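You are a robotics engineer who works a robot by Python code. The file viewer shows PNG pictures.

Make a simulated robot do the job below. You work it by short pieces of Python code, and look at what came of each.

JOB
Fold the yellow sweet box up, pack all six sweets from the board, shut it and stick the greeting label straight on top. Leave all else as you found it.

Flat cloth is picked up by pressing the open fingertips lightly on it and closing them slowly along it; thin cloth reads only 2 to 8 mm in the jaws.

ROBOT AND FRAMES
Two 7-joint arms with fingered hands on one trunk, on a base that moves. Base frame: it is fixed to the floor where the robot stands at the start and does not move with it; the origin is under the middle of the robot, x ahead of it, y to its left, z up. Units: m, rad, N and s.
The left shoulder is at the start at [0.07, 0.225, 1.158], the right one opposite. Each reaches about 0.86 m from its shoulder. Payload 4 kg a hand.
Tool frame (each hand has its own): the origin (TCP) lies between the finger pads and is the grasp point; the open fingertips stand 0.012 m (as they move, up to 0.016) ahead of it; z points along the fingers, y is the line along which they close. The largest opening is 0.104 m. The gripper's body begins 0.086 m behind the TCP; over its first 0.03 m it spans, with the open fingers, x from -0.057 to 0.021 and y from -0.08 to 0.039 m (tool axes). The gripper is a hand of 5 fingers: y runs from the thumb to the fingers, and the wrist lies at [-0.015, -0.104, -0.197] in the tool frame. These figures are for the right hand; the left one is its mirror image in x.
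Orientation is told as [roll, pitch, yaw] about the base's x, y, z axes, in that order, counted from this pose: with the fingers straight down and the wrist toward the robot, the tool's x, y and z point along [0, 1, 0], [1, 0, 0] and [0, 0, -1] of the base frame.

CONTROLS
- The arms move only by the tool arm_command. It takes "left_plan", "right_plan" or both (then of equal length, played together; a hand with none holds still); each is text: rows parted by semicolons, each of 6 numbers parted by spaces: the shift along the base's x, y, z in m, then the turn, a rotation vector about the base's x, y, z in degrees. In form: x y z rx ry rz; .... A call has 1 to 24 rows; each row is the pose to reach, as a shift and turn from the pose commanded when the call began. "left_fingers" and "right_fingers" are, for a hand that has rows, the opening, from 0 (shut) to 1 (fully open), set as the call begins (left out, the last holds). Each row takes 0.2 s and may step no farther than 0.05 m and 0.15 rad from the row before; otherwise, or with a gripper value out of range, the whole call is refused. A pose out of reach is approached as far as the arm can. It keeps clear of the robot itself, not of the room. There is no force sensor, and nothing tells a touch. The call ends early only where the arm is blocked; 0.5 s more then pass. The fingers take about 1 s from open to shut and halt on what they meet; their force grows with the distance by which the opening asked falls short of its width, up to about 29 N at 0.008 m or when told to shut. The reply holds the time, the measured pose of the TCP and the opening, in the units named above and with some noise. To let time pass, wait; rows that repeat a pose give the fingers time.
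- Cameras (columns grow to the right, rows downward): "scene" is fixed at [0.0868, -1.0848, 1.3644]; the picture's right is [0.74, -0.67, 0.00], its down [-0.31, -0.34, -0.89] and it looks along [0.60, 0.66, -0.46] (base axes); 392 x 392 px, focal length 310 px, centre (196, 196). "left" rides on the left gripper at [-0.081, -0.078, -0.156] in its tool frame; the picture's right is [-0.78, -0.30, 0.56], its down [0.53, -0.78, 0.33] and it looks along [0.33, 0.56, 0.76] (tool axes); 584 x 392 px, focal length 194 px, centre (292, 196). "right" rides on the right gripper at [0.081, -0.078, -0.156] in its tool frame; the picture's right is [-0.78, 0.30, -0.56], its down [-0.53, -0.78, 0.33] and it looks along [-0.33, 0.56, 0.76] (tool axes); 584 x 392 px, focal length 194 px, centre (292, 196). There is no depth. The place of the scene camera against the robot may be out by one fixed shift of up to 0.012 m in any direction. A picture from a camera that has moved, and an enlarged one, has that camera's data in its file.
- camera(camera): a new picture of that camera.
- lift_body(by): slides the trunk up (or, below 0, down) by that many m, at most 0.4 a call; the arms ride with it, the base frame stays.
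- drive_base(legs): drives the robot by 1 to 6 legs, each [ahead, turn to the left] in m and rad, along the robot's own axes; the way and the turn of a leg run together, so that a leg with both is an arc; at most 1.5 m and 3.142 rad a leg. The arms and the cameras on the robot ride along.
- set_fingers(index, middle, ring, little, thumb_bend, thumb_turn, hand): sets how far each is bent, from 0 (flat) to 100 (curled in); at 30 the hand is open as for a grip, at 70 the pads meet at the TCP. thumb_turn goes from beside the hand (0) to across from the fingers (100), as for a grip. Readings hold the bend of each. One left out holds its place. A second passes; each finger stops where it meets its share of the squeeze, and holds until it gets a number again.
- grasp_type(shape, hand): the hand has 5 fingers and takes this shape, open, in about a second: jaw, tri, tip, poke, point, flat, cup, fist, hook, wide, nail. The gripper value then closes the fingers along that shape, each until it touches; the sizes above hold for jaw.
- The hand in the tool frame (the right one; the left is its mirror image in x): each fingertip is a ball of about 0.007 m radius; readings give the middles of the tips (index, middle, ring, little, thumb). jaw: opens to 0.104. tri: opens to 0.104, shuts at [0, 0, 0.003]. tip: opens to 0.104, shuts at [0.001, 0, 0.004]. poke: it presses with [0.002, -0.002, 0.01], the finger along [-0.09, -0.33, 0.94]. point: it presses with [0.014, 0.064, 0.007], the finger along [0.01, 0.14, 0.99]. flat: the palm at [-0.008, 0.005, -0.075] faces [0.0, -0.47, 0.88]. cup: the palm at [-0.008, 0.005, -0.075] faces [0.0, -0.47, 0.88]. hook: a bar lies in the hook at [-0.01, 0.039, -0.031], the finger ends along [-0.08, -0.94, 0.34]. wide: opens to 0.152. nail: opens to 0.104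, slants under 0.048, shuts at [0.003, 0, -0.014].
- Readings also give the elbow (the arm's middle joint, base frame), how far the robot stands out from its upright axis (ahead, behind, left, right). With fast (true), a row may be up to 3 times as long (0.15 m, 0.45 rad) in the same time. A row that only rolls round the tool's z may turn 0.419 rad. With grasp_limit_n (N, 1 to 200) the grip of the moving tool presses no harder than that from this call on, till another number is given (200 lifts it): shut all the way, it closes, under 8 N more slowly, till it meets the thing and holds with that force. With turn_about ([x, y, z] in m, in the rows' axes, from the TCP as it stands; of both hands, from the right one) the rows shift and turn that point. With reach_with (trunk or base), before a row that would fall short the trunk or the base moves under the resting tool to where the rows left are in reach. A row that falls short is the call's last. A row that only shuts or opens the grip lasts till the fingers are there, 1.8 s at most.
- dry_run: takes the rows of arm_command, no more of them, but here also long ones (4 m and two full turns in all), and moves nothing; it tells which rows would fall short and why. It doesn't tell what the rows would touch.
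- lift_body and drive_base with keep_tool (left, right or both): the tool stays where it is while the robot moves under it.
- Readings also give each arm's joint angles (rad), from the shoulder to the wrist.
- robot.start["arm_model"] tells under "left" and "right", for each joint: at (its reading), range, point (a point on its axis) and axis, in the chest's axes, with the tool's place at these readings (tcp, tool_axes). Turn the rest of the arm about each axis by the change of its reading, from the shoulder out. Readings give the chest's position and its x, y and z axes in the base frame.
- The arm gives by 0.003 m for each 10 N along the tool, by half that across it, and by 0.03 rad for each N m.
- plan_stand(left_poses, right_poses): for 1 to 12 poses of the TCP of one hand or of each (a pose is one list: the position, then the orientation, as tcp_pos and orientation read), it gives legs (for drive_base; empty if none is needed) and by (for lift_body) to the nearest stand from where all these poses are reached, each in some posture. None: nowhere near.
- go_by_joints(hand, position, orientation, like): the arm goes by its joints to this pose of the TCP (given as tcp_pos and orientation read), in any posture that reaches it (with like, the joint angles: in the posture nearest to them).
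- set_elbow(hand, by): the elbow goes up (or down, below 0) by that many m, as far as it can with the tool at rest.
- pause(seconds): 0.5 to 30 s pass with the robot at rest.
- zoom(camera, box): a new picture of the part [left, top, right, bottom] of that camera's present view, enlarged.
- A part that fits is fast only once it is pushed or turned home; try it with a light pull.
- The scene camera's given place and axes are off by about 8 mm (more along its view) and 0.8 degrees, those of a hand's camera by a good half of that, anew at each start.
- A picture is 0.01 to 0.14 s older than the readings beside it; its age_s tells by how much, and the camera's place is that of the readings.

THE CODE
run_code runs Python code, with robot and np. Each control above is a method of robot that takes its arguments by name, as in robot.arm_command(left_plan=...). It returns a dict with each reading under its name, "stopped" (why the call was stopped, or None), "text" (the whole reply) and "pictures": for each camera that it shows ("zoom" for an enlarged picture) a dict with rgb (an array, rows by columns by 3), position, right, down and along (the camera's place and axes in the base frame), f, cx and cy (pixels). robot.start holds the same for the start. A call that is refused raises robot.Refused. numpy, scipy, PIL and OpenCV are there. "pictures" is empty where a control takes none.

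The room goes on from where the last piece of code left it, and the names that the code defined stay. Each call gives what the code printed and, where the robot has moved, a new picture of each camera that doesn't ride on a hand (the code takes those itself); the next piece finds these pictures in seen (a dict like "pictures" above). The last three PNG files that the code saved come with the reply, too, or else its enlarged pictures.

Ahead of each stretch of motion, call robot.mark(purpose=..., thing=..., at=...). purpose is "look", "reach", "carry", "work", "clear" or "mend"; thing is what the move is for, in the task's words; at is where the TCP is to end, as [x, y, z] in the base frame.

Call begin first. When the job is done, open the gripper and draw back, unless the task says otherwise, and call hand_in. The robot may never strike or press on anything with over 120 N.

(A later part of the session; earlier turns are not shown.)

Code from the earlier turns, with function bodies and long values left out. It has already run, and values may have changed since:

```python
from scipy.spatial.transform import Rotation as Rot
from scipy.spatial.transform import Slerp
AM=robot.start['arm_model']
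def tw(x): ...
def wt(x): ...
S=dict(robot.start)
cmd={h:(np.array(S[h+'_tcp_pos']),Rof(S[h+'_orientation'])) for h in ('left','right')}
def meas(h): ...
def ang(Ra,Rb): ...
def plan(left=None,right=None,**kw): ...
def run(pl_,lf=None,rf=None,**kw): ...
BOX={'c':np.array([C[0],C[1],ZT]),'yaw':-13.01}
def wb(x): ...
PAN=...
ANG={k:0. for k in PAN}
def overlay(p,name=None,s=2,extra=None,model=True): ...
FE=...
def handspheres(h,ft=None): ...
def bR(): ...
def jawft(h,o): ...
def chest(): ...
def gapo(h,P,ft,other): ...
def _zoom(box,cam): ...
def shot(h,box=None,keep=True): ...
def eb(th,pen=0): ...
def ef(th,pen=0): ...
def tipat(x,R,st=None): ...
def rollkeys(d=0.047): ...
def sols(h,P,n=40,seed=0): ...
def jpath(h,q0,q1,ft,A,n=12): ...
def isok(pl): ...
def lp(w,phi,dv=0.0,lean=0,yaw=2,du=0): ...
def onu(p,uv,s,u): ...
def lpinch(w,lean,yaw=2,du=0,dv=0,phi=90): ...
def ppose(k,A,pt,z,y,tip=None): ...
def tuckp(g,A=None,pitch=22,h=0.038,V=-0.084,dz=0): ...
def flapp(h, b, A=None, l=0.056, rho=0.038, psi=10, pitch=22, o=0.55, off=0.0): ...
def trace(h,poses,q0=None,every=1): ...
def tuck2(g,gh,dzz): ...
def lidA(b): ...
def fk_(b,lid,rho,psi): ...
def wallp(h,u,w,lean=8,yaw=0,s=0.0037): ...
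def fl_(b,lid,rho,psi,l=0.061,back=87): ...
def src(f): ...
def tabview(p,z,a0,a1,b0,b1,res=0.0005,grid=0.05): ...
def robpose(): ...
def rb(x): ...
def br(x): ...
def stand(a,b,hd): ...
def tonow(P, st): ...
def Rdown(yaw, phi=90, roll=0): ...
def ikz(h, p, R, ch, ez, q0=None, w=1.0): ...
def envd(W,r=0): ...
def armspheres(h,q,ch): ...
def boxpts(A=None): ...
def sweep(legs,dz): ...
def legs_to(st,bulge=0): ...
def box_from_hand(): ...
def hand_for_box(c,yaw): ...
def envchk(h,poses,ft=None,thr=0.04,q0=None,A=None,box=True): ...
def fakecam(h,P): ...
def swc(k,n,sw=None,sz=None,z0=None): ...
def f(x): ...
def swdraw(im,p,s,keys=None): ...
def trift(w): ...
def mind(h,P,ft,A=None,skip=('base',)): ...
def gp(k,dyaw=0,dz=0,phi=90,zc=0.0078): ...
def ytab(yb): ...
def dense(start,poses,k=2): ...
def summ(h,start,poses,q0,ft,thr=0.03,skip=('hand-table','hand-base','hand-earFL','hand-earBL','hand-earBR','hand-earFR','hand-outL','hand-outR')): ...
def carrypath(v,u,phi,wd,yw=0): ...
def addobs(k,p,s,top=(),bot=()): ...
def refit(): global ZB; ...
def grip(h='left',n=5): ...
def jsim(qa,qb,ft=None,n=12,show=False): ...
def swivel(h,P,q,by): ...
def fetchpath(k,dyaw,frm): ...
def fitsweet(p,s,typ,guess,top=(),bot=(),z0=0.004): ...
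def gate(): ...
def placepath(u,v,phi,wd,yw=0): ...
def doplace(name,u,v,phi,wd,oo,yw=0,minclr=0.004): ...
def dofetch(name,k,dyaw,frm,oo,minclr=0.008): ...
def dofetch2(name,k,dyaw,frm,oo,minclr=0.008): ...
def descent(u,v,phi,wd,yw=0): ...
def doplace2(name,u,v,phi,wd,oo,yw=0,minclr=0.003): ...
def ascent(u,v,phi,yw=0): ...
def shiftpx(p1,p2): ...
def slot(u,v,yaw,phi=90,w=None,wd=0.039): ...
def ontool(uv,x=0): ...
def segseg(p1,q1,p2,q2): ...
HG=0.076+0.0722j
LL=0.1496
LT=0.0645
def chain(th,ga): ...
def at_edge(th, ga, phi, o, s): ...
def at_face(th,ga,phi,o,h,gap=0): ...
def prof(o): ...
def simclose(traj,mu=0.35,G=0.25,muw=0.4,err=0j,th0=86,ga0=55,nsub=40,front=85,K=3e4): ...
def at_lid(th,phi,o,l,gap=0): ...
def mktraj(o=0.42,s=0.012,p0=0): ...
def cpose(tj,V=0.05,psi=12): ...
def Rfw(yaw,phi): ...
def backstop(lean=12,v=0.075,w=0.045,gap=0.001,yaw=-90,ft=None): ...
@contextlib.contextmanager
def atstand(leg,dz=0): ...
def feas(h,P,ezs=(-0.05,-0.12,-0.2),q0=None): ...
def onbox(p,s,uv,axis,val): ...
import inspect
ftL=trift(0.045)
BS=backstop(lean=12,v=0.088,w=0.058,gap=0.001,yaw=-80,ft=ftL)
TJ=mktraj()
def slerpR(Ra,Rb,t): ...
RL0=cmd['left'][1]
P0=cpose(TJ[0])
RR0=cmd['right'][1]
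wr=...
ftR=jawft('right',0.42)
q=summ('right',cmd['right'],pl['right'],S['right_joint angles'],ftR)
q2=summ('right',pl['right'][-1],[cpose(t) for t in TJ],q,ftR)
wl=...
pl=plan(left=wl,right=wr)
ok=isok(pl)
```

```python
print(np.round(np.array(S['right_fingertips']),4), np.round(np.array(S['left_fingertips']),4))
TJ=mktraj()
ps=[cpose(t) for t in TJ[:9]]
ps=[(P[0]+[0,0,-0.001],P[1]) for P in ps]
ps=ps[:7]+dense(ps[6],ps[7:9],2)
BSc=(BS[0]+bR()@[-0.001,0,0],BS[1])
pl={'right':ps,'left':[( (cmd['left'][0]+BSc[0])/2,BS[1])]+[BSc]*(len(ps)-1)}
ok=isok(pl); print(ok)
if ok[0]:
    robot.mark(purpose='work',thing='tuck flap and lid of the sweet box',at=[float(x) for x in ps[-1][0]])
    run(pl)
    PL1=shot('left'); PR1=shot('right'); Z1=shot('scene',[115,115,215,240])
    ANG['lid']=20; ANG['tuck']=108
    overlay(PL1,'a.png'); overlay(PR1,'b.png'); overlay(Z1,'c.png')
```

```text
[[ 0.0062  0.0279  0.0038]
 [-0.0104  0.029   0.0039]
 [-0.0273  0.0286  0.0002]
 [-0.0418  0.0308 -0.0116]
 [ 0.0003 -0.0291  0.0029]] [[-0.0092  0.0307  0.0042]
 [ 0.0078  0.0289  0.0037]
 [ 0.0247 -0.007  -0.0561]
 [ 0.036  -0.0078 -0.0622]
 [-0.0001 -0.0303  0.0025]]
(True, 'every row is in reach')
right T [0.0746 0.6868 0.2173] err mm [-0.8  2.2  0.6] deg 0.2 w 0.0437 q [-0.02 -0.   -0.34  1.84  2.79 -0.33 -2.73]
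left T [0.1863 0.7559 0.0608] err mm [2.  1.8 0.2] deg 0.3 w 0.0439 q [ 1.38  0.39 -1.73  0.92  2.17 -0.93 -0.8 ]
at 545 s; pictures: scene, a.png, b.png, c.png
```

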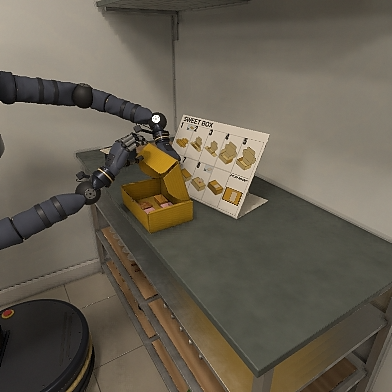

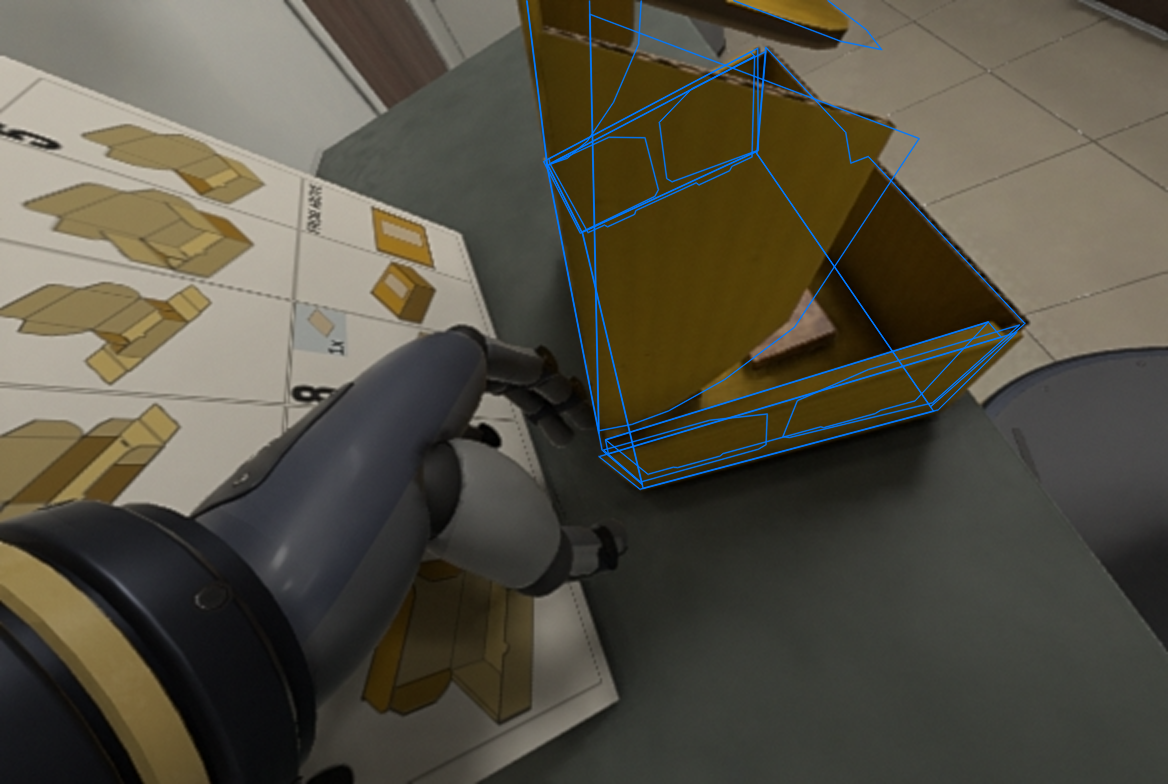

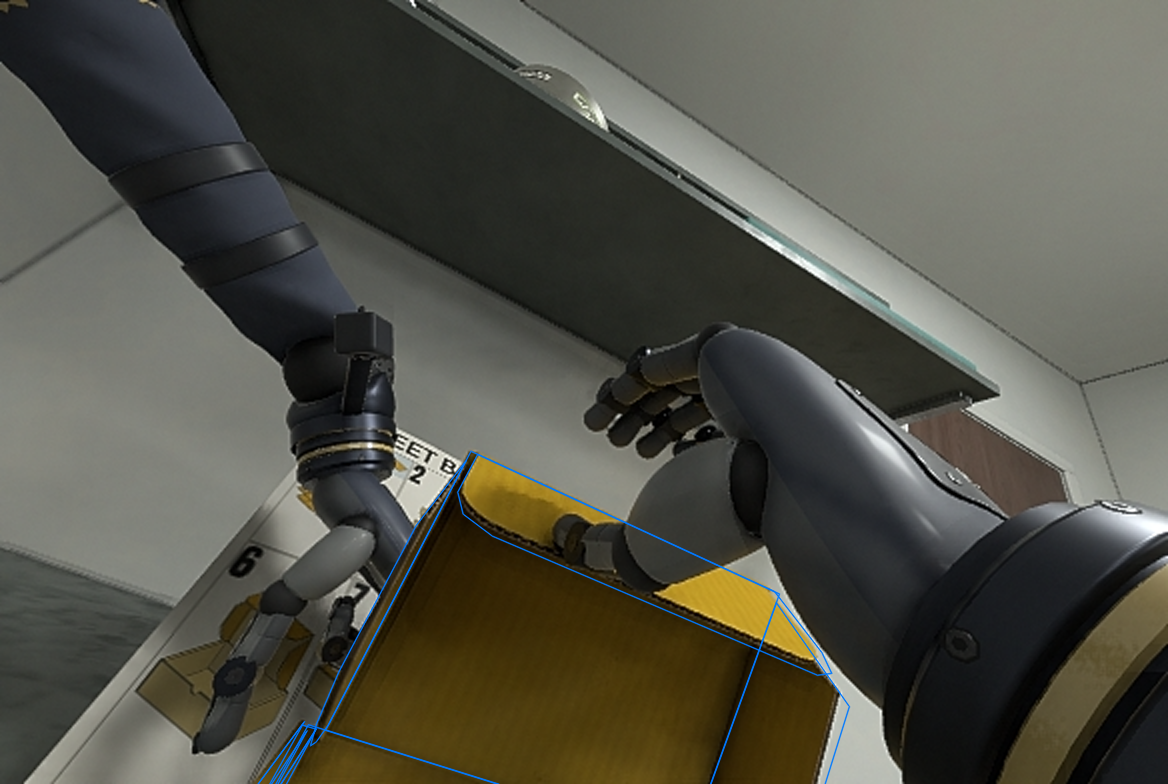

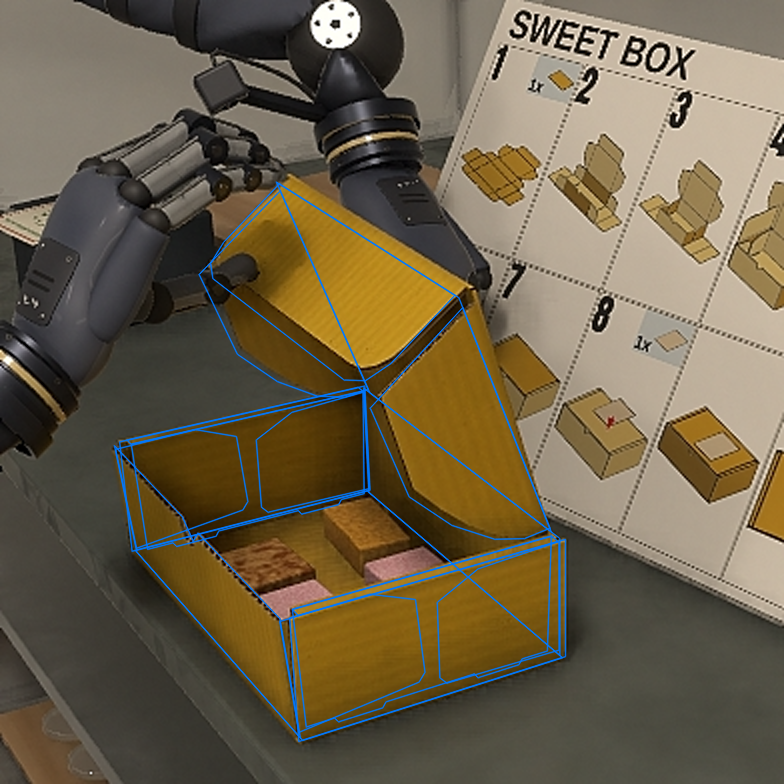

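```python
print(FE)
for k in ('lid','tuck','flapL','flapR'): print(k,PAN[k])
ANG['lid']=17; ANG['tuck']=107
overlay(PL1,'a.png'); overlay(PR1,'b.png'); overlay(Z1,'c.png')
```

```text
{'inLf': ('inL', -0.0707, 0.265), 'inLb': ('inL', 0.0707, 0.265), 'inRf': ('inR', -0.0707, -0.265), 'inRb': ('inR', 0.0707, -0.265), 'earFL': ('earFL', -0.1293, 0.187), 'earFR': ('earFR', -0.1293, -0.187), 'earBL': ('earBL', 0.13, 0.187), 'earBR': ('earBR', 0.13, -0.187), 'earFLc': ('earFL', -0.1418, 0.163), 'earFRc': ('earFR', -0.1418, -0.163), 'earBLc': ('earBL', 0.1425, 0.163), 'earBRc': ('earBR', 0.1425, -0.163), 'earFLi': ('earFL', -0.085, 0.187), 'earFRi': ('earFR', -0.085, -0.187), 'earBLi': ('earBL', 0.085, 0.187), 'earBRi': ('earBR', 0.085, -0.187), 'slotLf': ('base', -0.0405, 0.1118), 'slotLb': ('base', 0.0405, 0.1118), 'slotRf': ('base', -0.0405, -0.1118), 'slotRb': ('base', 0.0405, -0.1118), 'cutFL': ('base', -0.078, 0.116), 'cutFR': ('base', -0.078, -0.116), 'cutBL': ('base', 0.0785, 0.116), 'cutBR': ('base', 0.0785, -0.116), 'frontL': ('front', -0.147, 0.1155), 'frontR': ('front', -0.147, -0.1155), 'notch': ('front', -0.137, 0), 'flapL': ('flapL', 0.2693, 0.169), 'flapR': ('flapR', 0.2693, -0.169), 'flapL2': ('flapL', 0.2136, 0.1693), 'flapR2': ('flapR', 0.2136, -0.1693), 'cutLidR': ('back', 0.1485, -0.109), 'cutLidL': ('back', 0.1485, 0.109), 'lidRf': ('lid', 0.2975, -0.107), 'lidLf': ('lid', 0.2975, 0.107), 'outRf': ('outR', -0.078, -0.19), 'outRb': ('outR', 0.078, -0.19), 'outLf': ('outL', -0.078, 0.19), 'outLb': ('outL', 0.078, 0.19), 'tuckR': ('tuck', 0.356, -0.097), 'tuckL': ('tuck', 0.356, 0.097), 'backR': ('back', 0.1472, -0.1155), 'backL': ('back', 0.1472, 0.1155), 'notchL': ('front', -0.147, 0.011), 'notchR': ('front', -0.147, -0.011)}
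lid ('back', (0.1472, 0), (0, -1, 0), [(0.1472, -0.107), (0.2968, -0.107), (0.2968, 0.107), (0.1472, 0.107)])
tuck ('lid', (0.2968, 0), (0, -1, 0), [(0.2968, -0.103), (0.342, -0.103), (0.356, -0.097), (0.362, -0.083), (0.362, 0.083), (0.356, 0.097), (0.342, 0.103), (0.2968, 0.103)])
flapL ('lid', (0, 0.107), (1, 0, 0), [(0.1498, 0.107), (0.153, 0.122), (0.163, 0.137), (0.185, 0.155), (0.2136, 0.1693), (0.2693, 0.169), (0.291, 0.107)])
flapR ('lid', (0, -0.107), (-1, 0, 0), [(0.1498, -0.107), (0.153, -0.122), (0.163, -0.137), (0.185, -0.155), (0.2136, -0.1693), (0.2693, -0.169), (0.291, -0.107)])
at 545 s; pictures: a.png, b.png, c.png
```

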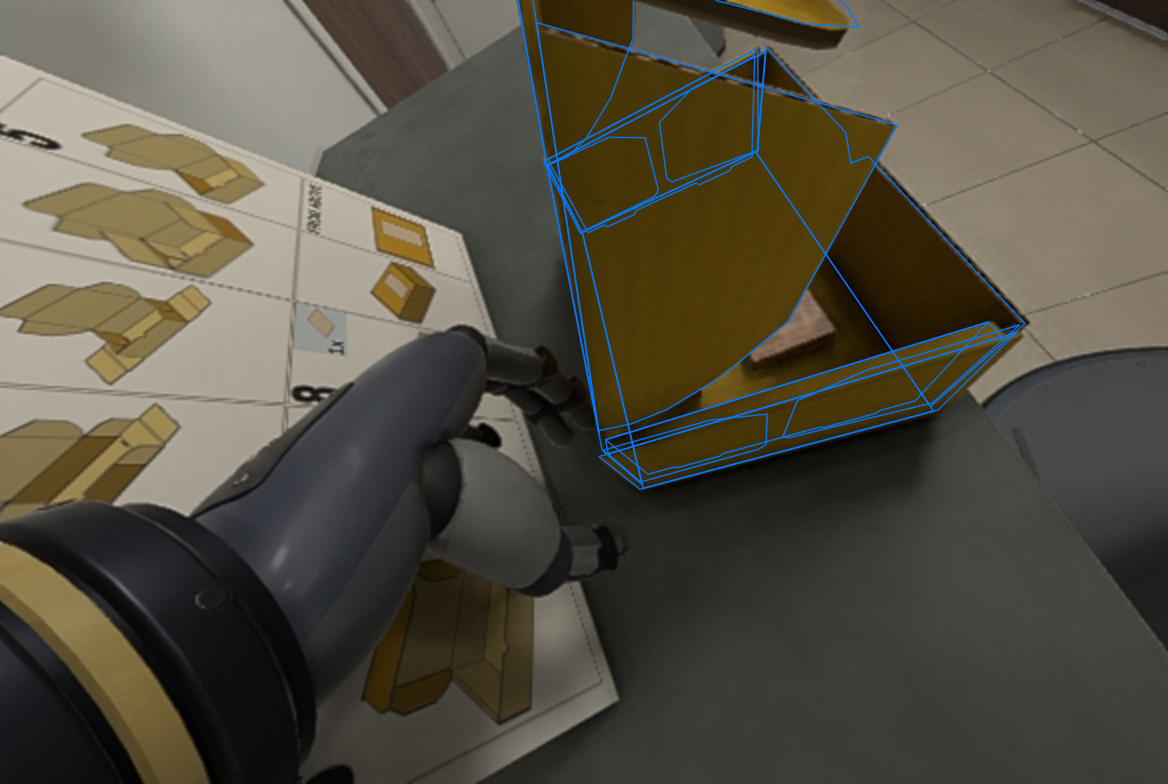

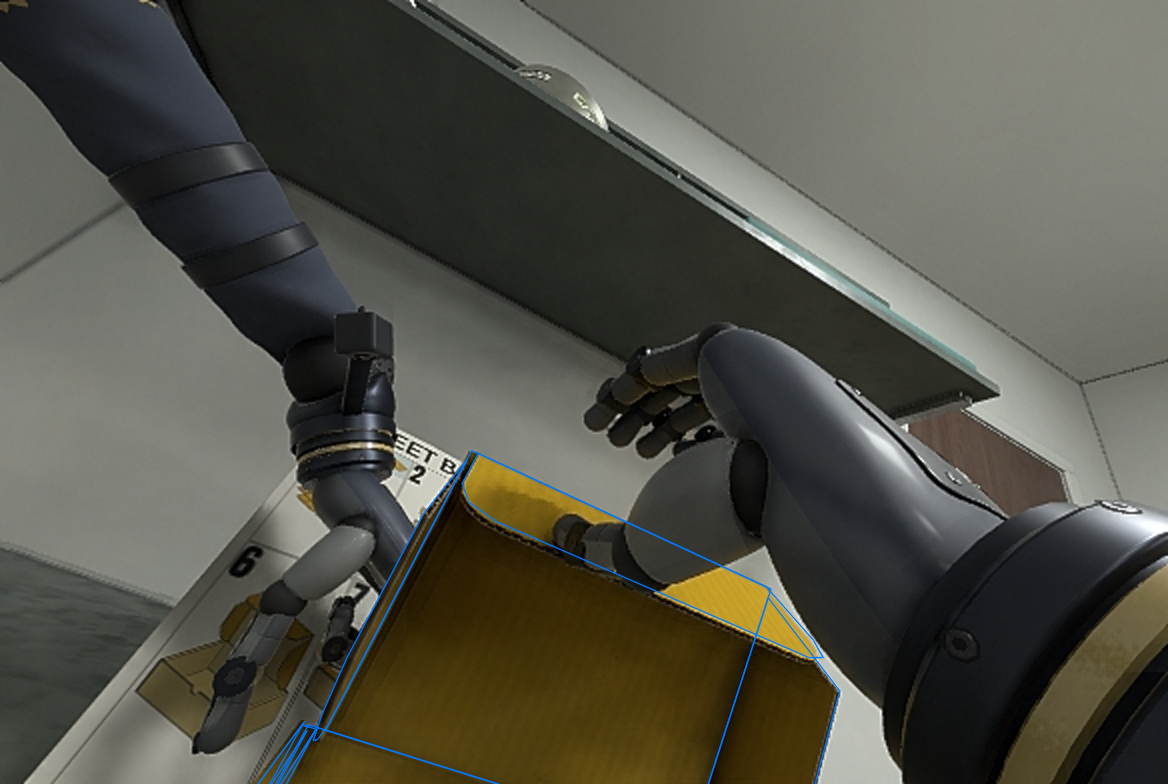

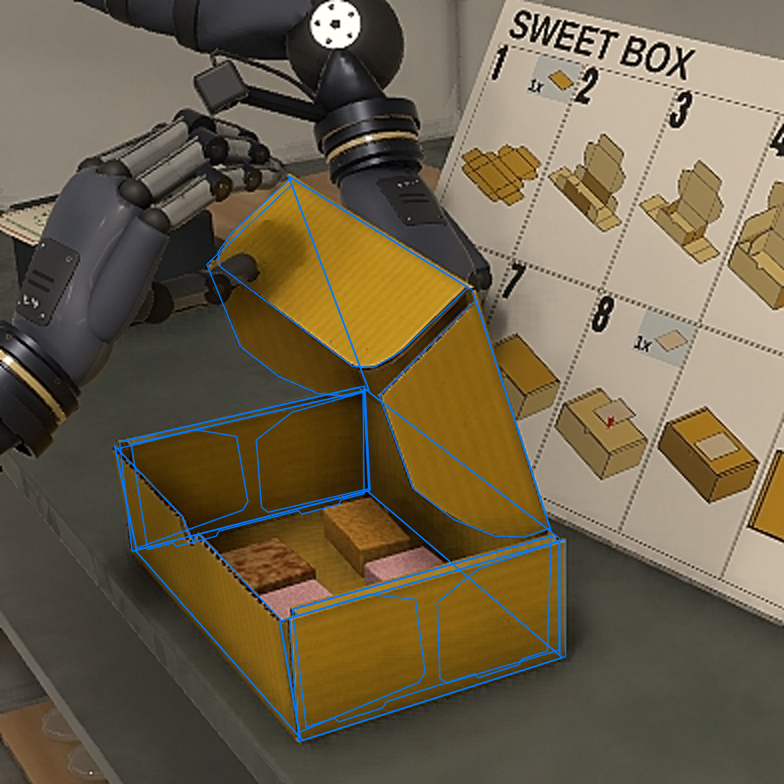

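```python
o=simclose(TJ)
for i,x in enumerate(o): print(i+1,round(x[0],1),round(x[1],1),np.round(x[2],4),np.round(x[3],1),x[4])
Tt=wb(meas('right')[0]+meas('right')[1]@np.array(S['right_fingertips'][4])); C,E=chain(np.radians(73),np.radians(109)); d=(E-C)/LT
print('thumb rel tuck',((Tt[0]+1j*Tt[2])-C)/d, Tt)
```

```text
1 86.0 55.0 (0.0103+0.2547j) 0j []
2 86.0 63.8 (0.0059+0.2458j) (1.3-3.2j) ['0-tuck h0.065 N3.4']
3 85.8 72.8 (0.0022+0.2359j) (2.5-5.6j) ['0-tuck h0.065 N6.1']
4 85.6 81.8 (0.0002+0.2257j) (3.7-7.6j) ['0-tuck h0.065 N8.5']
5 85.4 90.8 (-0.0002+0.2153j) (4.9-9.4j) ['0-tuck h0.065 N10.5']
6 85.2 98.8 (0.0008+0.2062j) (6-10.8j) ['0-tuck h0.065 N12.3']
7 80.8 104.3 (-0.007+0.1942j) (7.9-14.1j) ['0-tuck h0.054 N16.1']
8 70.7 107.1 (-0.0254+0.1751j) (10.7-13.9j) ['0-tuck h0.052 N17.5']
9 60.6 107.5 (-0.0415+0.1555j) (13.1-12.7j) ['0-tuck h0.050 N18.2']
10 50.6 107.4 (-0.0542+0.1339j) (15.2-11j) ['0-tuck h0.049 N18.8']
11 41.7 107.3 (-0.0623+0.1129j) (17-9.3j) ['0-tuck h0.047 N19.3']
12 34.7 107.3 (-0.0663+0.0958j) (18.4-7.7j) ['0-tuck h0.046 N19.8']
13 29.7 107.2 (-0.0679+0.0833j) (19.3-6.5j) ['0-tuck h0.045 N20.3']
14 25.7 105.7 (-0.07+0.0735j) (19.3-5.4j) ['0-tuck h0.044 N20.0']
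15 21.8 102.9 (-0.0729+0.064j) (18.7-4.3j) ['0-tuck h0.043 N19.2']
16 18.4 100.0 (-0.0753+0.0555j) (18.1-3.4j) ['0-tuck h0.042 N18.4']
17 17.1 96.4 (-0.079+0.0529j) (-5.4-7.3j) ['3-lid h0.138 N8.5 slip', '5-tuck h0.065 N13.2 slip']
18 16.6 96.3 (-0.0789+0.0515j) (0.4-9.1j) ['3-lid h0.135 N8.6 slip', '5-tuck h0.065 N13.1 slip']
19 15.6 96.2 (-0.0786+0.0488j) (0.6-8.8j) ['3-lid h0.134 N8.4', '5-tuck h0.065 N12.9 slip']
20 11.1 95.1 (-0.0775+0.0369j) (0.9-7.6j) ['3-lid h0.133 N7.3', '5-tuck h0.065 N12.0 slip']
21 6.1 92.9 (-0.0763+0.0237j) (-2.8-5.9j) ['3-lid h0.133 N6.2 slip', '5-tuck h0.065 N11.0 slip']
22 2.1 90.4 (-0.0754+0.0132j) (-2.1-5.4j) ['3-lid h0.133 N5.5 slip', '5-tuck h0.065 N10.1 slip']
23 -0.9 88.1 (-0.0747+0.0053j) (-1.7-5.1j) ['3-lid h0.133 N5.0 slip', '5-tuck h0.065 N9.4 slip']
thumb rel tuck (0.059319127740567044-0.008872067149306016j) [-0.0209  0.0522  0.1876]
at 545 s; pictures: none, as the robot has not moved
```

```python
Zr=shot('right',[225,215,345,320]); Zs=shot('scene',[128,135,178,185])
Tw=meas('right')[0]+meas('right')[1]@np.array(S['right_fingertips'][4])
print(np.round(np.array(S['right_fingertips']),4))
ANG['tuck']=109
overlay(Zr,'a.png',extra=[Tw]); overlay(Zs,'b.png',extra=[Tw])
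print(HG,LL,LT)
```

```text
[[ 0.0062  0.0279  0.0038]
 [-0.0104  0.029   0.0039]
 [-0.0273  0.0286  0.0002]
 [-0.0418  0.0308 -0.0116]
 [ 0.0001 -0.0296  0.0028]]
(0.076+0.0722j) 0.1496 0.0645
at 545 s; pictures: a.png, b.png
```

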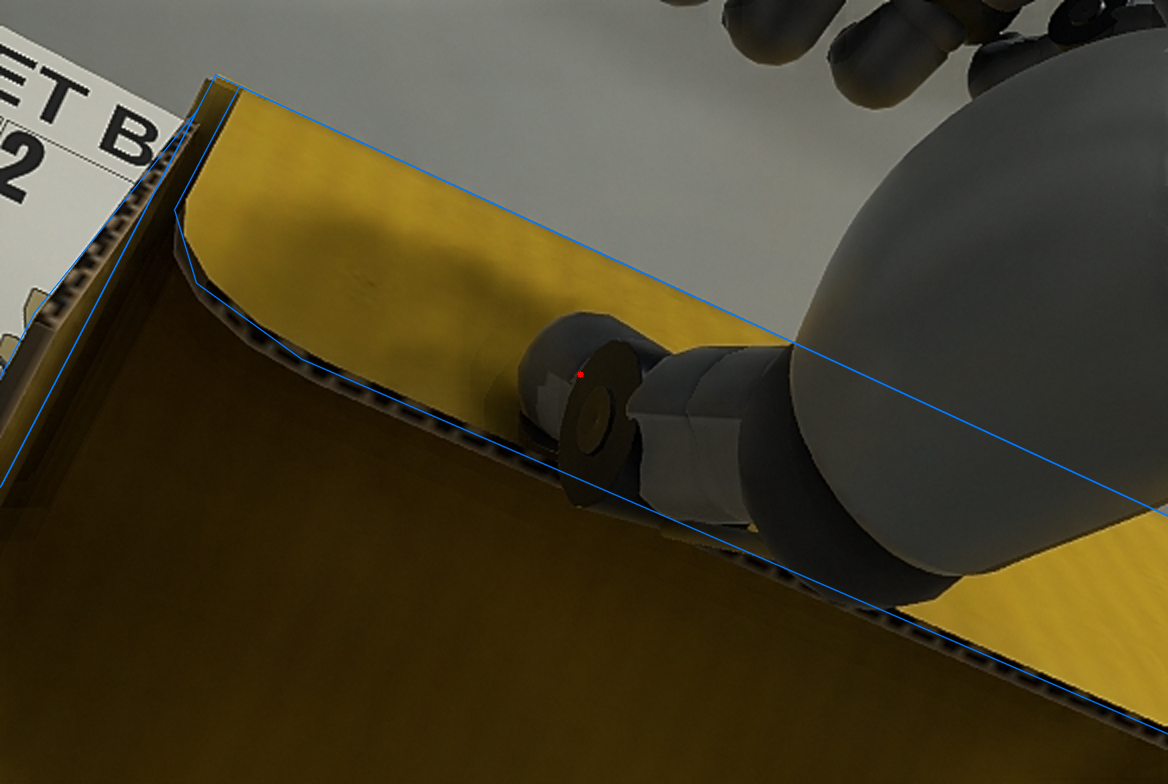

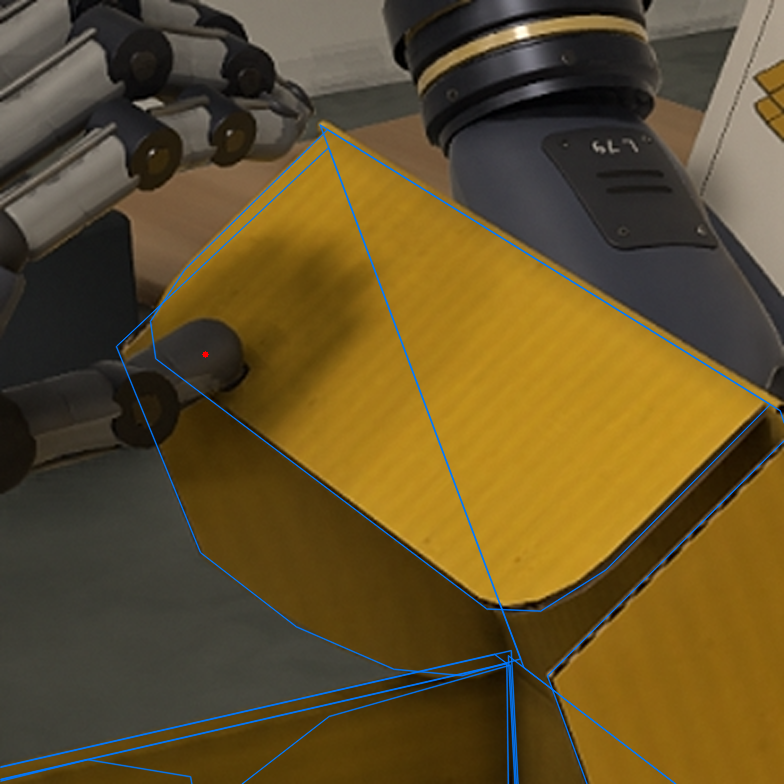

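```python
src=inspect.getsource(simclose).replace('def simclose(','def simc2(').replace('K=3e4):','K=3e4,kl=1.0):')
src=src.replace("gmax=2*ga; bmax=0.1; st={}","gmax=ga; bmax=np.pi/2-th; st={}").replace("off=G*(np.cos(th)+0.17*np.sin(th))-(np.pi/2-th-0.05)","off=G*(np.cos(1.5)+0.17*np.sin(1.5))-0.02").replace("(be-0.5*max(bmax,be))","kl*(be-0.5*max(bmax,be))")
exec(src)
def rest(hs,gs=(108.5,108.5,108.5,108.5,108.5,107,104,101),ths=(60,50,41,34,29,25,21,17.5),phs=(8,11,14,17,20,23,28,35),o=0.42):
    return [at_face(t,g,p,o,h) for t,g,p,h in zip(ths,gs,phs,hs)]
st0=at_face(73,109,5,0.42,0.0593,gap=-0.0003)
print(st0,TJ[8])
def show(T,**kw):
    o=simc2(T,th0=73,ga0=109,**kw)
    for i,x in enumerate(o): print(i+1,round(x[0],1),round(x[1],1),np.round(x[2],4),np.round(x[3],1),x[4])
show([st0,st0]+TJ[9:])
```

```text
(np.complex128(-0.02100836633518685+0.21603318770620997j), 5, 0.42) (np.complex128(-0.020274886135557023+0.21768475603015505j), 5, 0.42)
1 72.9 108.5 (-0.0205+0.1777j) (9.9-12.5j) ['0-tuck h0.059 N15.9']
2 63.4 108.0 (-0.0368+0.1608j) (11.6-11.3j) ['0-tuck h0.058 N16.2']
3 53.5 107.9 (-0.0506+0.14j) (13.4-9.7j) ['0-tuck h0.056 N16.6']
4 44.5 107.7 (-0.0597+0.1195j) (14.9-8.2j) ['0-tuck h0.055 N17.0']
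5 37.5 107.6 (-0.0646+0.1027j) (16-6.8j) ['0-tuck h0.053 N17.4']
6 31.3 107.4 (-0.0674+0.0874j) (21.4-8.4j) ['0-tuck h0.049 N18.8 slip', '3-lid h0.150 N4.9 slip', '3-tuck h0.001 N4.9 slip']
7 27.4 106.0 (-0.0696+0.0779j) (17.7-5.1j) ['0-tuck h0.049 N18.4']
8 23.5 103.4 (-0.0725+0.0683j) (17.3-4.1j) ['0-tuck h0.048 N17.7']
9 20.0 100.7 (-0.075+0.0597j) (17.6-4.2j) ['0-tuck h0.047 N17.2', '3-lid h0.132 N5.0 slip']
10 17.1 96.4 (-0.079+0.0529j) (-5.4-7.3j) ['3-lid h0.138 N8.6 slip', '5-tuck h0.065 N13.3 slip']
11 16.6 96.3 (-0.0789+0.0515j) (0.4-9.1j) ['3-lid h0.135 N8.6 slip', '5-tuck h0.065 N13.2 slip']
12 15.6 96.2 (-0.0786+0.0488j) (0.6-8.9j) ['3-lid h0.134 N8.4', '5-tuck h0.065 N13.0 slip']
13 11.1 95.1 (-0.0775+0.0369j) (1-7.7j) ['3-lid h0.133 N7.4', '5-tuck h0.065 N12.2 slip']
14 6.1 92.9 (-0.0763+0.0237j) (-2.8-6j) ['3-lid h0.133 N6.2 slip', '5-tuck h0.065 N11.2 slip']
15 2.1 90.4 (-0.0754+0.0132j) (-2.1-5.4j) ['3-lid h0.133 N5.5 slip', '5-tuck h0.065 N10.3 slip']
16 -0.9 88.1 (-0.0747+0.0053j) (-1.7-5.1j) ['3-lid h0.133 N5.1 slip', '5-tuck h0.065 N9.6 slip']
at 545 s; pictures: none, as the robot has not moved
```

```python
def rob(T,cases):
    for kw in cases:
        kw=dict(kw); e=kw.pop('e',0j)
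        TT=[st0,st0]+[(t[0]+e*min(1,(i+1)/3),t[1],t[2]) for i,t in enumerate(T)]
        o=simc2(TT,th0=73,ga0=109,nsub=25,**kw)
        print(kw,e,'end',round(o[-1][0],1),round(o[-1][1],1),'gmax',round(max(x[1] for x in o),1),'Fmax',round(max(abs(x[3]) for x in o),0),'edge u at wall top',[round(x[2].real,4) for x in o if 0.062<x[2].imag<0.082])
cases=[dict(mu=0.25),dict(mu=0.6),dict(kl=2.0),dict(kl=2.0,mu=0.25),dict(e=0.003),dict(e=-0.003),dict(e=0.003j),dict(e=-0.003j),dict(mu=0.8,e=-0.002j)]
rob(TJ[9:],cases)
```

```text
{'mu': 0.25} 0j end -0.9 88.1 gmax 108.5 Fmax 21.0 edge u at wall top [np.float64(-0.0696), np.float64(-0.0725)]
{'mu': 0.6} 0j end -0.9 88.1 gmax 108.5 Fmax 31.0 edge u at wall top [np.float64(-0.0695), np.float64(-0.0725)]
{'kl': 2.0} 0j end -0.8 88.2 gmax 108.5 Fmax 26.0 edge u at wall top [np.float64(-0.0695), np.float64(-0.0725)]
{'kl': 2.0, 'mu': 0.25} 0j end -0.8 88.2 gmax 108.5 Fmax 23.0 edge u at wall top [np.float64(-0.0695), np.float64(-0.0724)]
{} 0.003 end -0.9 88.1 gmax 110.7 Fmax 20.0 edge u at wall top [np.float64(-0.0657), np.float64(-0.0686)]
{} -0.003 end -0.9 88.1 gmax 108.5 Fmax 28.0 edge u at wall top [np.float64(-0.0734), np.float64(-0.0764)]
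{} 0.003j end 0.4 89.1 gmax 108.5 Fmax 26.0 edge u at wall top [np.float64(-0.07), np.float64(-0.073), np.float64(-0.0754)]
{} (-0-0.003j) end -2.2 87.0 gmax 108.9 Fmax 20.0 edge u at wall top [np.float64(-0.0691), np.float64(-0.0721)]
{'mu': 0.8} (-0-0.002j) end -1.8 87.4 gmax 108.6 Fmax 34.0 edge u at wall top [np.float64(-0.0692), np.float64(-0.0722)]
at 545 s; pictures: none, as the robot has not moved
```

```python
cp=lambda i:(cpose(TJ[i])[0]+[0,0,-0.001],cpose(TJ[i])[1])
ps=dense(cmd['right'],[cp(9),cp(10),cp(11)],2)
pl={'right':ps}
ok=isok(pl); print(ok)
if ok[0]:
    robot.mark(purpose='work',thing='lid of the sweet box',at=[float(x) for x in ps[-1][0]])
    run(pl)
    PL1=shot('left'); PR1=shot('right'); Z1=shot('scene',[115,135,205,240])
    ANG['lid']=45.5; ANG['tuck']=108
    overlay(PL1,'a.png'); overlay(PR1,'b.png'); overlay(Z1,'c.png')
```

```text
(True, 'every row is in reach')
right T [0.037  0.6855 0.1595] err mm [-0.7  1.  -0. ] deg 0.17 w 0.0443 q [-0.2  -0.01 -0.3   1.91  2.52 -0.3  -2.49]
at 547 s; pictures: scene, a.png, b.png, c.png
```

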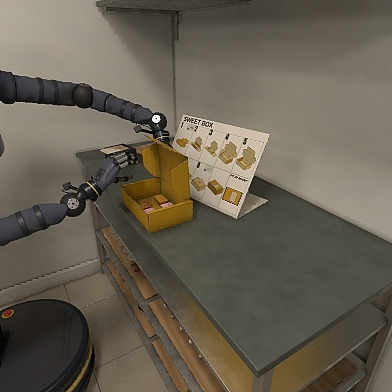

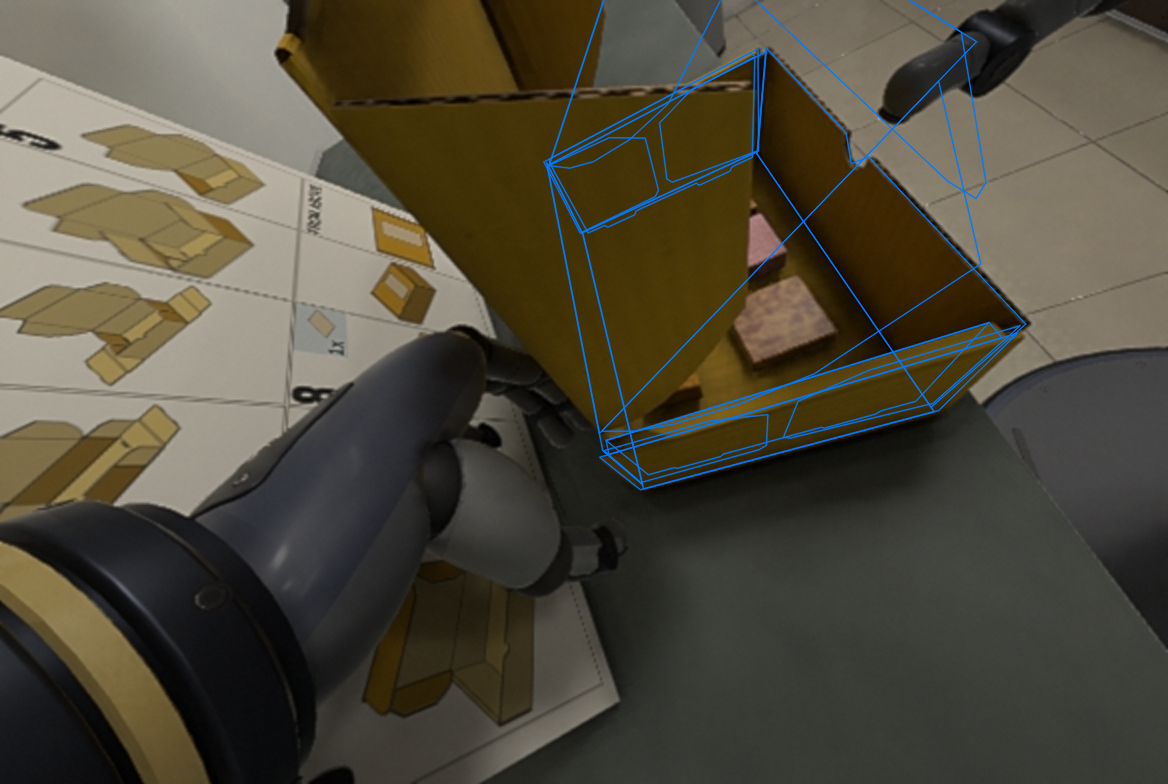

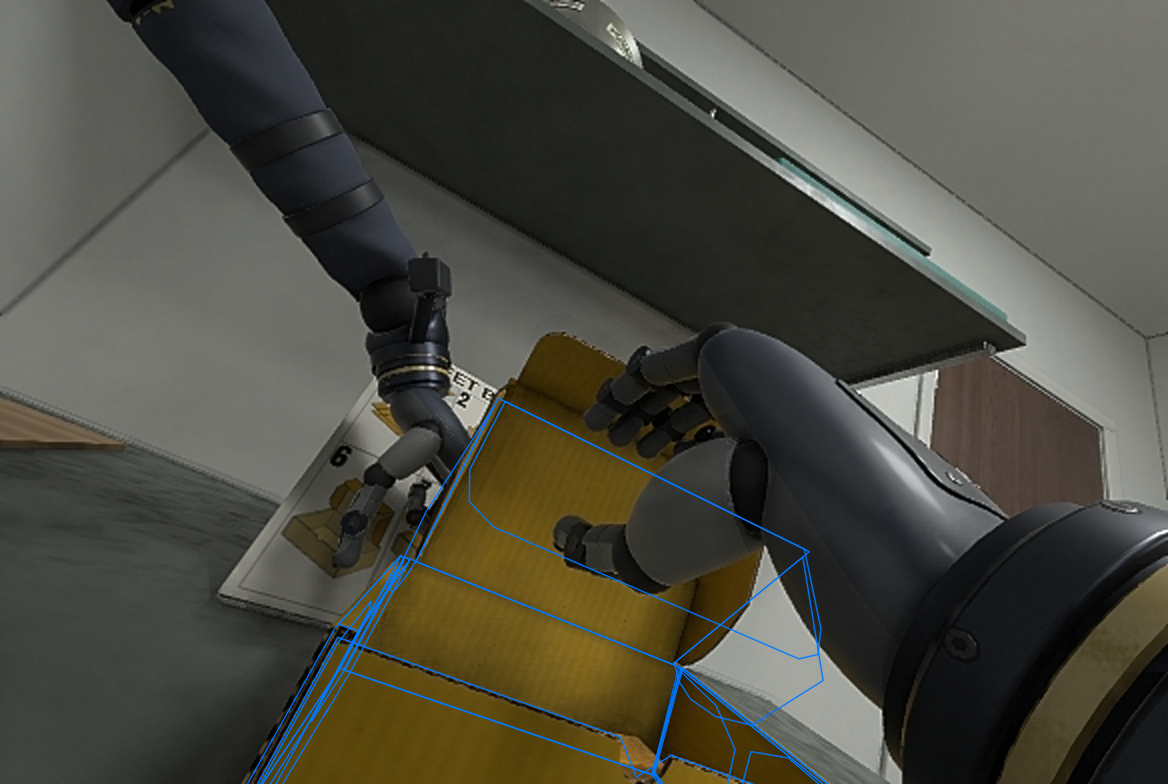

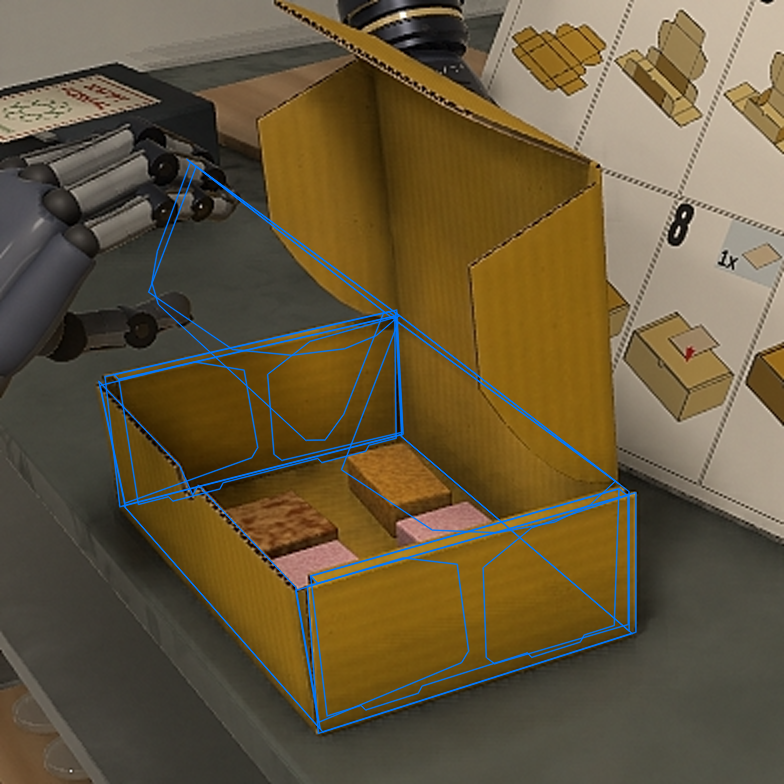

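```python
ANG['lid']=2; ANG['tuck']=55
Zl=shot('left',[270,170,390,250]); Zs=shot('scene',[130,125,205,205])
overlay(Zl,'a.png',model=False); overlay(Zs,'b.png'); overlay(PL1,'c.png')
```

```text
at 547 s; pictures: a.png, b.png, c.png
```

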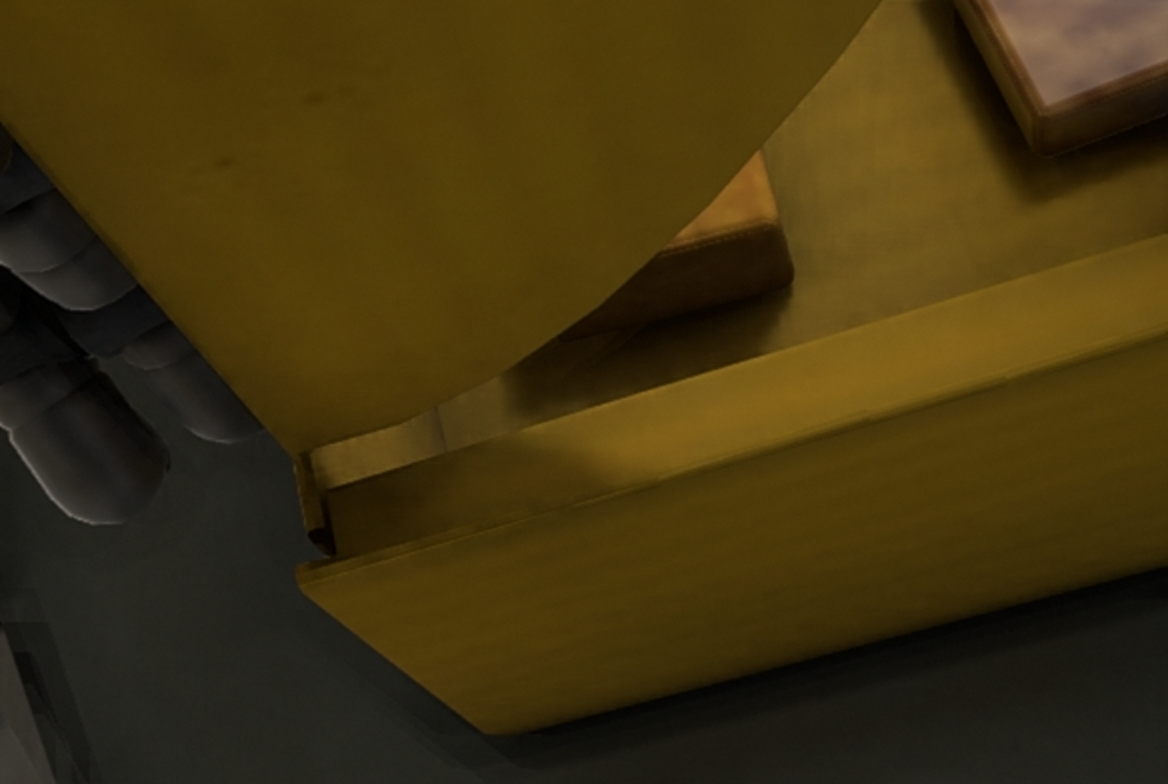

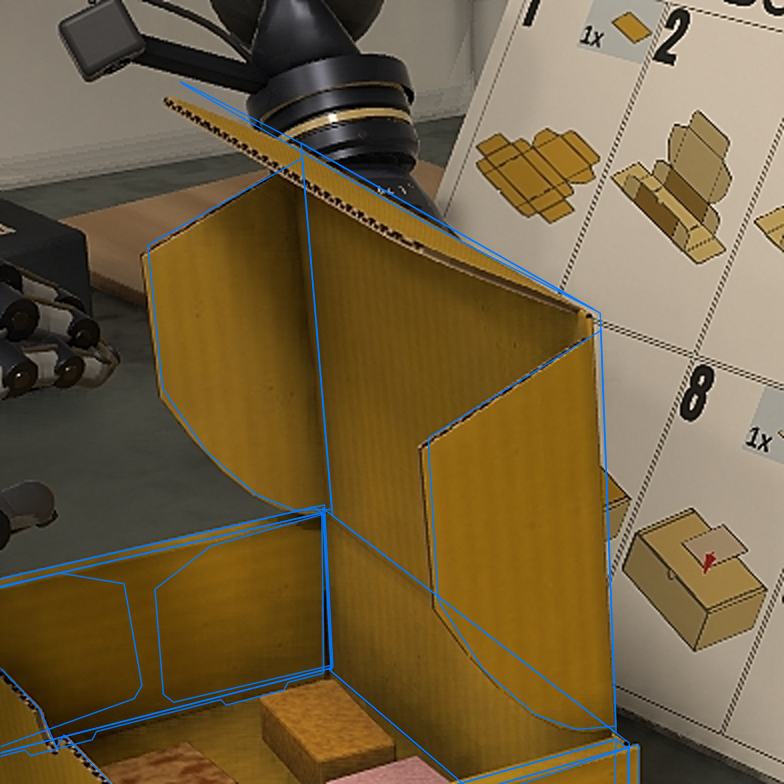

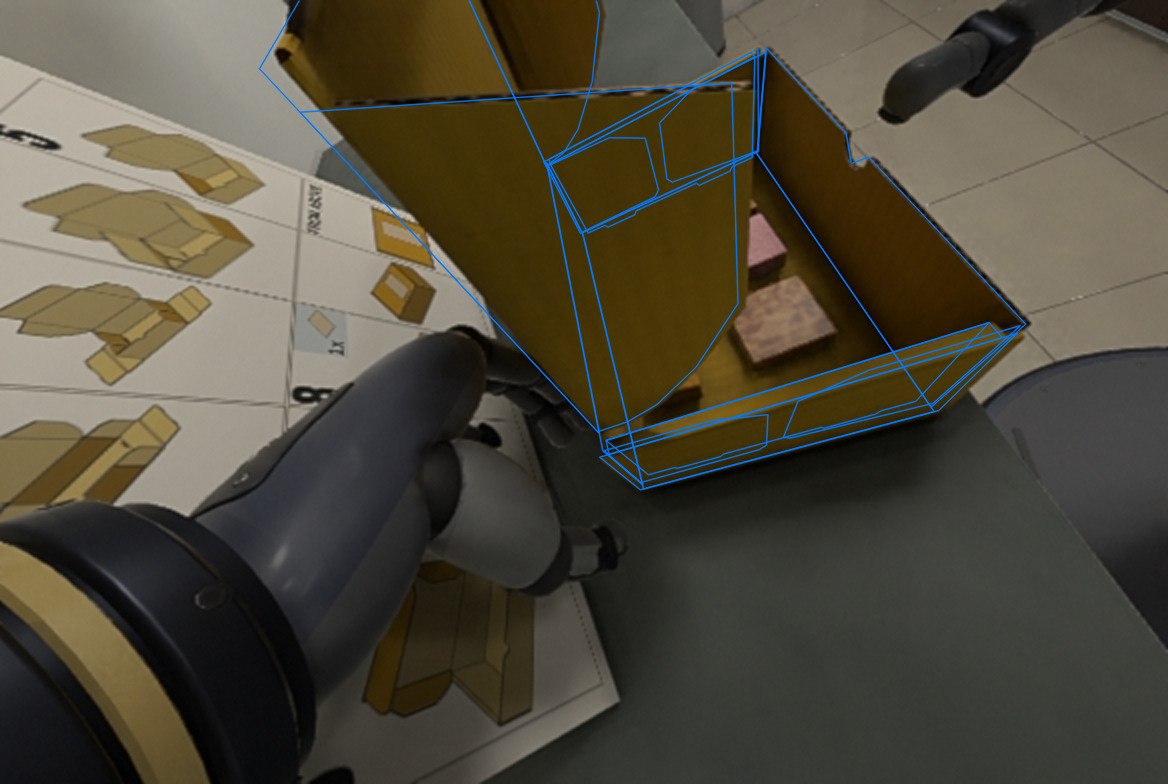

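```python
ANG['lid']=3.8; ANG['tuck']=62
overlay(Zs,'a.png')
def at_pinch(th,ga,h,l,gf=0.0,gt=0.0):
    C,E=chain(np.radians(th),np.radians(ga)); d=(E-C)/LT; T=C+d*h-1j*d*(0.0085+gt)
    e=np.exp(1j*(np.pi-np.radians(th))); F=HG+e*l-1j*e*(0.0082+gf)
    D=F-T; o=(abs(D)-0.014)/0.104; T0=prof(o)[0][0]; F0=prof(o)[3][0]
    phi=-np.degrees(np.angle(D/(F0-T0))); return (T-T0*np.exp(-1j*np.radians(phi)),phi,o)
for a in ((86,95,0.042,0.138),(86,105,0.042,0.141),(80,105,0.042,0.14),(60,105,0.042,0.138),(30,107,0.042,0.138),(18,101,0.040,0.138)):
    print(a,np.round(at_pinch(*a),4))
print('chest',wt(chest()[0]))
for psi in (0,12,25):
  for V in (0.04,):
    P1=cpose(at_pinch(86,100,0.042,0.138),V=V,psi=psi); up=(P1[0]+[0,0,0.06],P1[1])
    wr=[(cmd['right'][0]+bR()@[-0.03,0,0.10],slerpR(cmd['right'][1],P1[1],0.4)),(up[0]+bR()@[-0.06,0,0.015],slerpR(cmd['right'][1],P1[1],0.85)),up]
    pl=plan(right=wr); print(psi,V,len(pl['right']))
    q=summ('right',cmd['right'],pl['right'],S['right_joint angles'],jawft('right',0.42)); print(np.round(q,2))
    rest_=[P1]+[cpose(at_pinch(t,105,0.042,0.138),V=V,psi=psi) for t in (80,70,60,50,40,30,20)]
    q=summ('right',up,rest_,q,jawft('right',0.42),skip=('hand-tuck','hand-lid')); print(np.round(q,2))
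    print(isok({'right':pl['right']+rest_}))
```

```text
(86, 95, 0.042, 0.138) [  0.0494+0.2203j 102.8319+0.j       0.3785+0.j    ]
(86, 105, 0.042, 0.141) [ 0.0488+0.2181j 91.5309+0.j      0.3588+0.j    ]
(80, 105, 0.042, 0.14) [ 0.0339+0.214j 86.6401+0.j     0.36  +0.j   ]
(60, 105, 0.042, 0.138) [-0.0115+0.1902j 68.8414+0.j      0.363 +0.j    ]
(30, 107, 0.042, 0.138) [-0.0581+0.1303j 37.2192+0.j      0.3595+0.j    ]
(18, 101, 0.04, 0.138) [-0.0691+0.103j 30.9479+0.j     0.352 +0.j   ]
chest [-0.4484  0.8359  0.4048]
0 0.04 13
  n13 q1 -0.19..1.04 q2 -0.38..0.74 q3min -1.46 q4 1.44..2.44 q6min -0.22 q7max -1.67 emax 0.014 elbowz 0.08..0.28 {'hand-tuck': (25, 12)}
[ 0.97 -0.38 -0.26  1.44  2.84  1.93 -2.98]
  n8 q1 -0.09..0.91 q2 -0.38..0.34 q3min -0.76 q4 1.43..2.17 q6min 0.45 q7max -1.61 emax 0.010 elbowz 0.08..0.23 {'hand-front': (-1, 7)}
[-0.09  0.28 -0.66  1.97  1.71  0.45 -1.61]
(False, 'right hand would fall short: row 5, 6, 7, 8, 9, 10, 11, 12, 13, 14, 15, 16, 17, 18, 19 (row 5: joint 5 at its end (1 is at the shoulder); short by 0.008 m and 0')
12 0.04 13
  n13 q1 -0.19..2.37 q2 0.02..0.76 q3min -2.55 q4 1.39..2.43 q6min -0.86 q7max 1.60 emax 0.014 elbowz 0.08..0.61 {'hand-tuck': (25, 12)}
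[ 2.03  0.3  -2.05  1.39  1.86 -0.86  0.84]
  n8 q1 1.15..2.01 q2 0.29..0.67 q3min -2.18 q4 1.41..2.16 q6min -1.38 q7max 2.28 emax 0.000 elbowz 0.28..0.53 {'hand-front': (-1, 7)}
[ 1.15  0.6  -2.16  1.96 -1.04 -1.38  2.28]
(False, 'right hand would fall short: row 5, 6, 7, 8, 9, 10, 11, 12, 13, 14, 15, 16, 17, 18, 19 (row 5: joint 5 at its end (1 is at the shoulder); short by 0.008 m and 0')
25 0.04 13
  n13 q1 -0.19..2.36 q2 0.02..0.78 q3min -2.55 q4 1.42..2.43 q6min -0.72 q7max 1.52 emax 0.009 elbowz 0.08..0.61 {'hand-tuck': (25, 12)}
[ 1.99  0.4  -2.05  1.42  2.01 -0.72  0.78]
  n8 q1 0.79..1.99 q2 0.39..0.84 q3min -2.23 q4 1.43..2.10 q6min -0.88 q7max 2.50 emax 0.000 elbowz 0.23..0.52 {'hand-front': (-1, 7)}
[ 0.79  0.79 -1.68  1.89 -1.42 -0.88  2.5 ]
(False, 'right hand would fall short: row 5, 6, 7, 8, 9, 10, 11, 12, 13, 14, 15, 16, 17 (row 5: joint 5 at its end (1 is at the shoulder); short by 0.007 m and 0.035 rad')
at 547 s; pictures: scene, a.png
```

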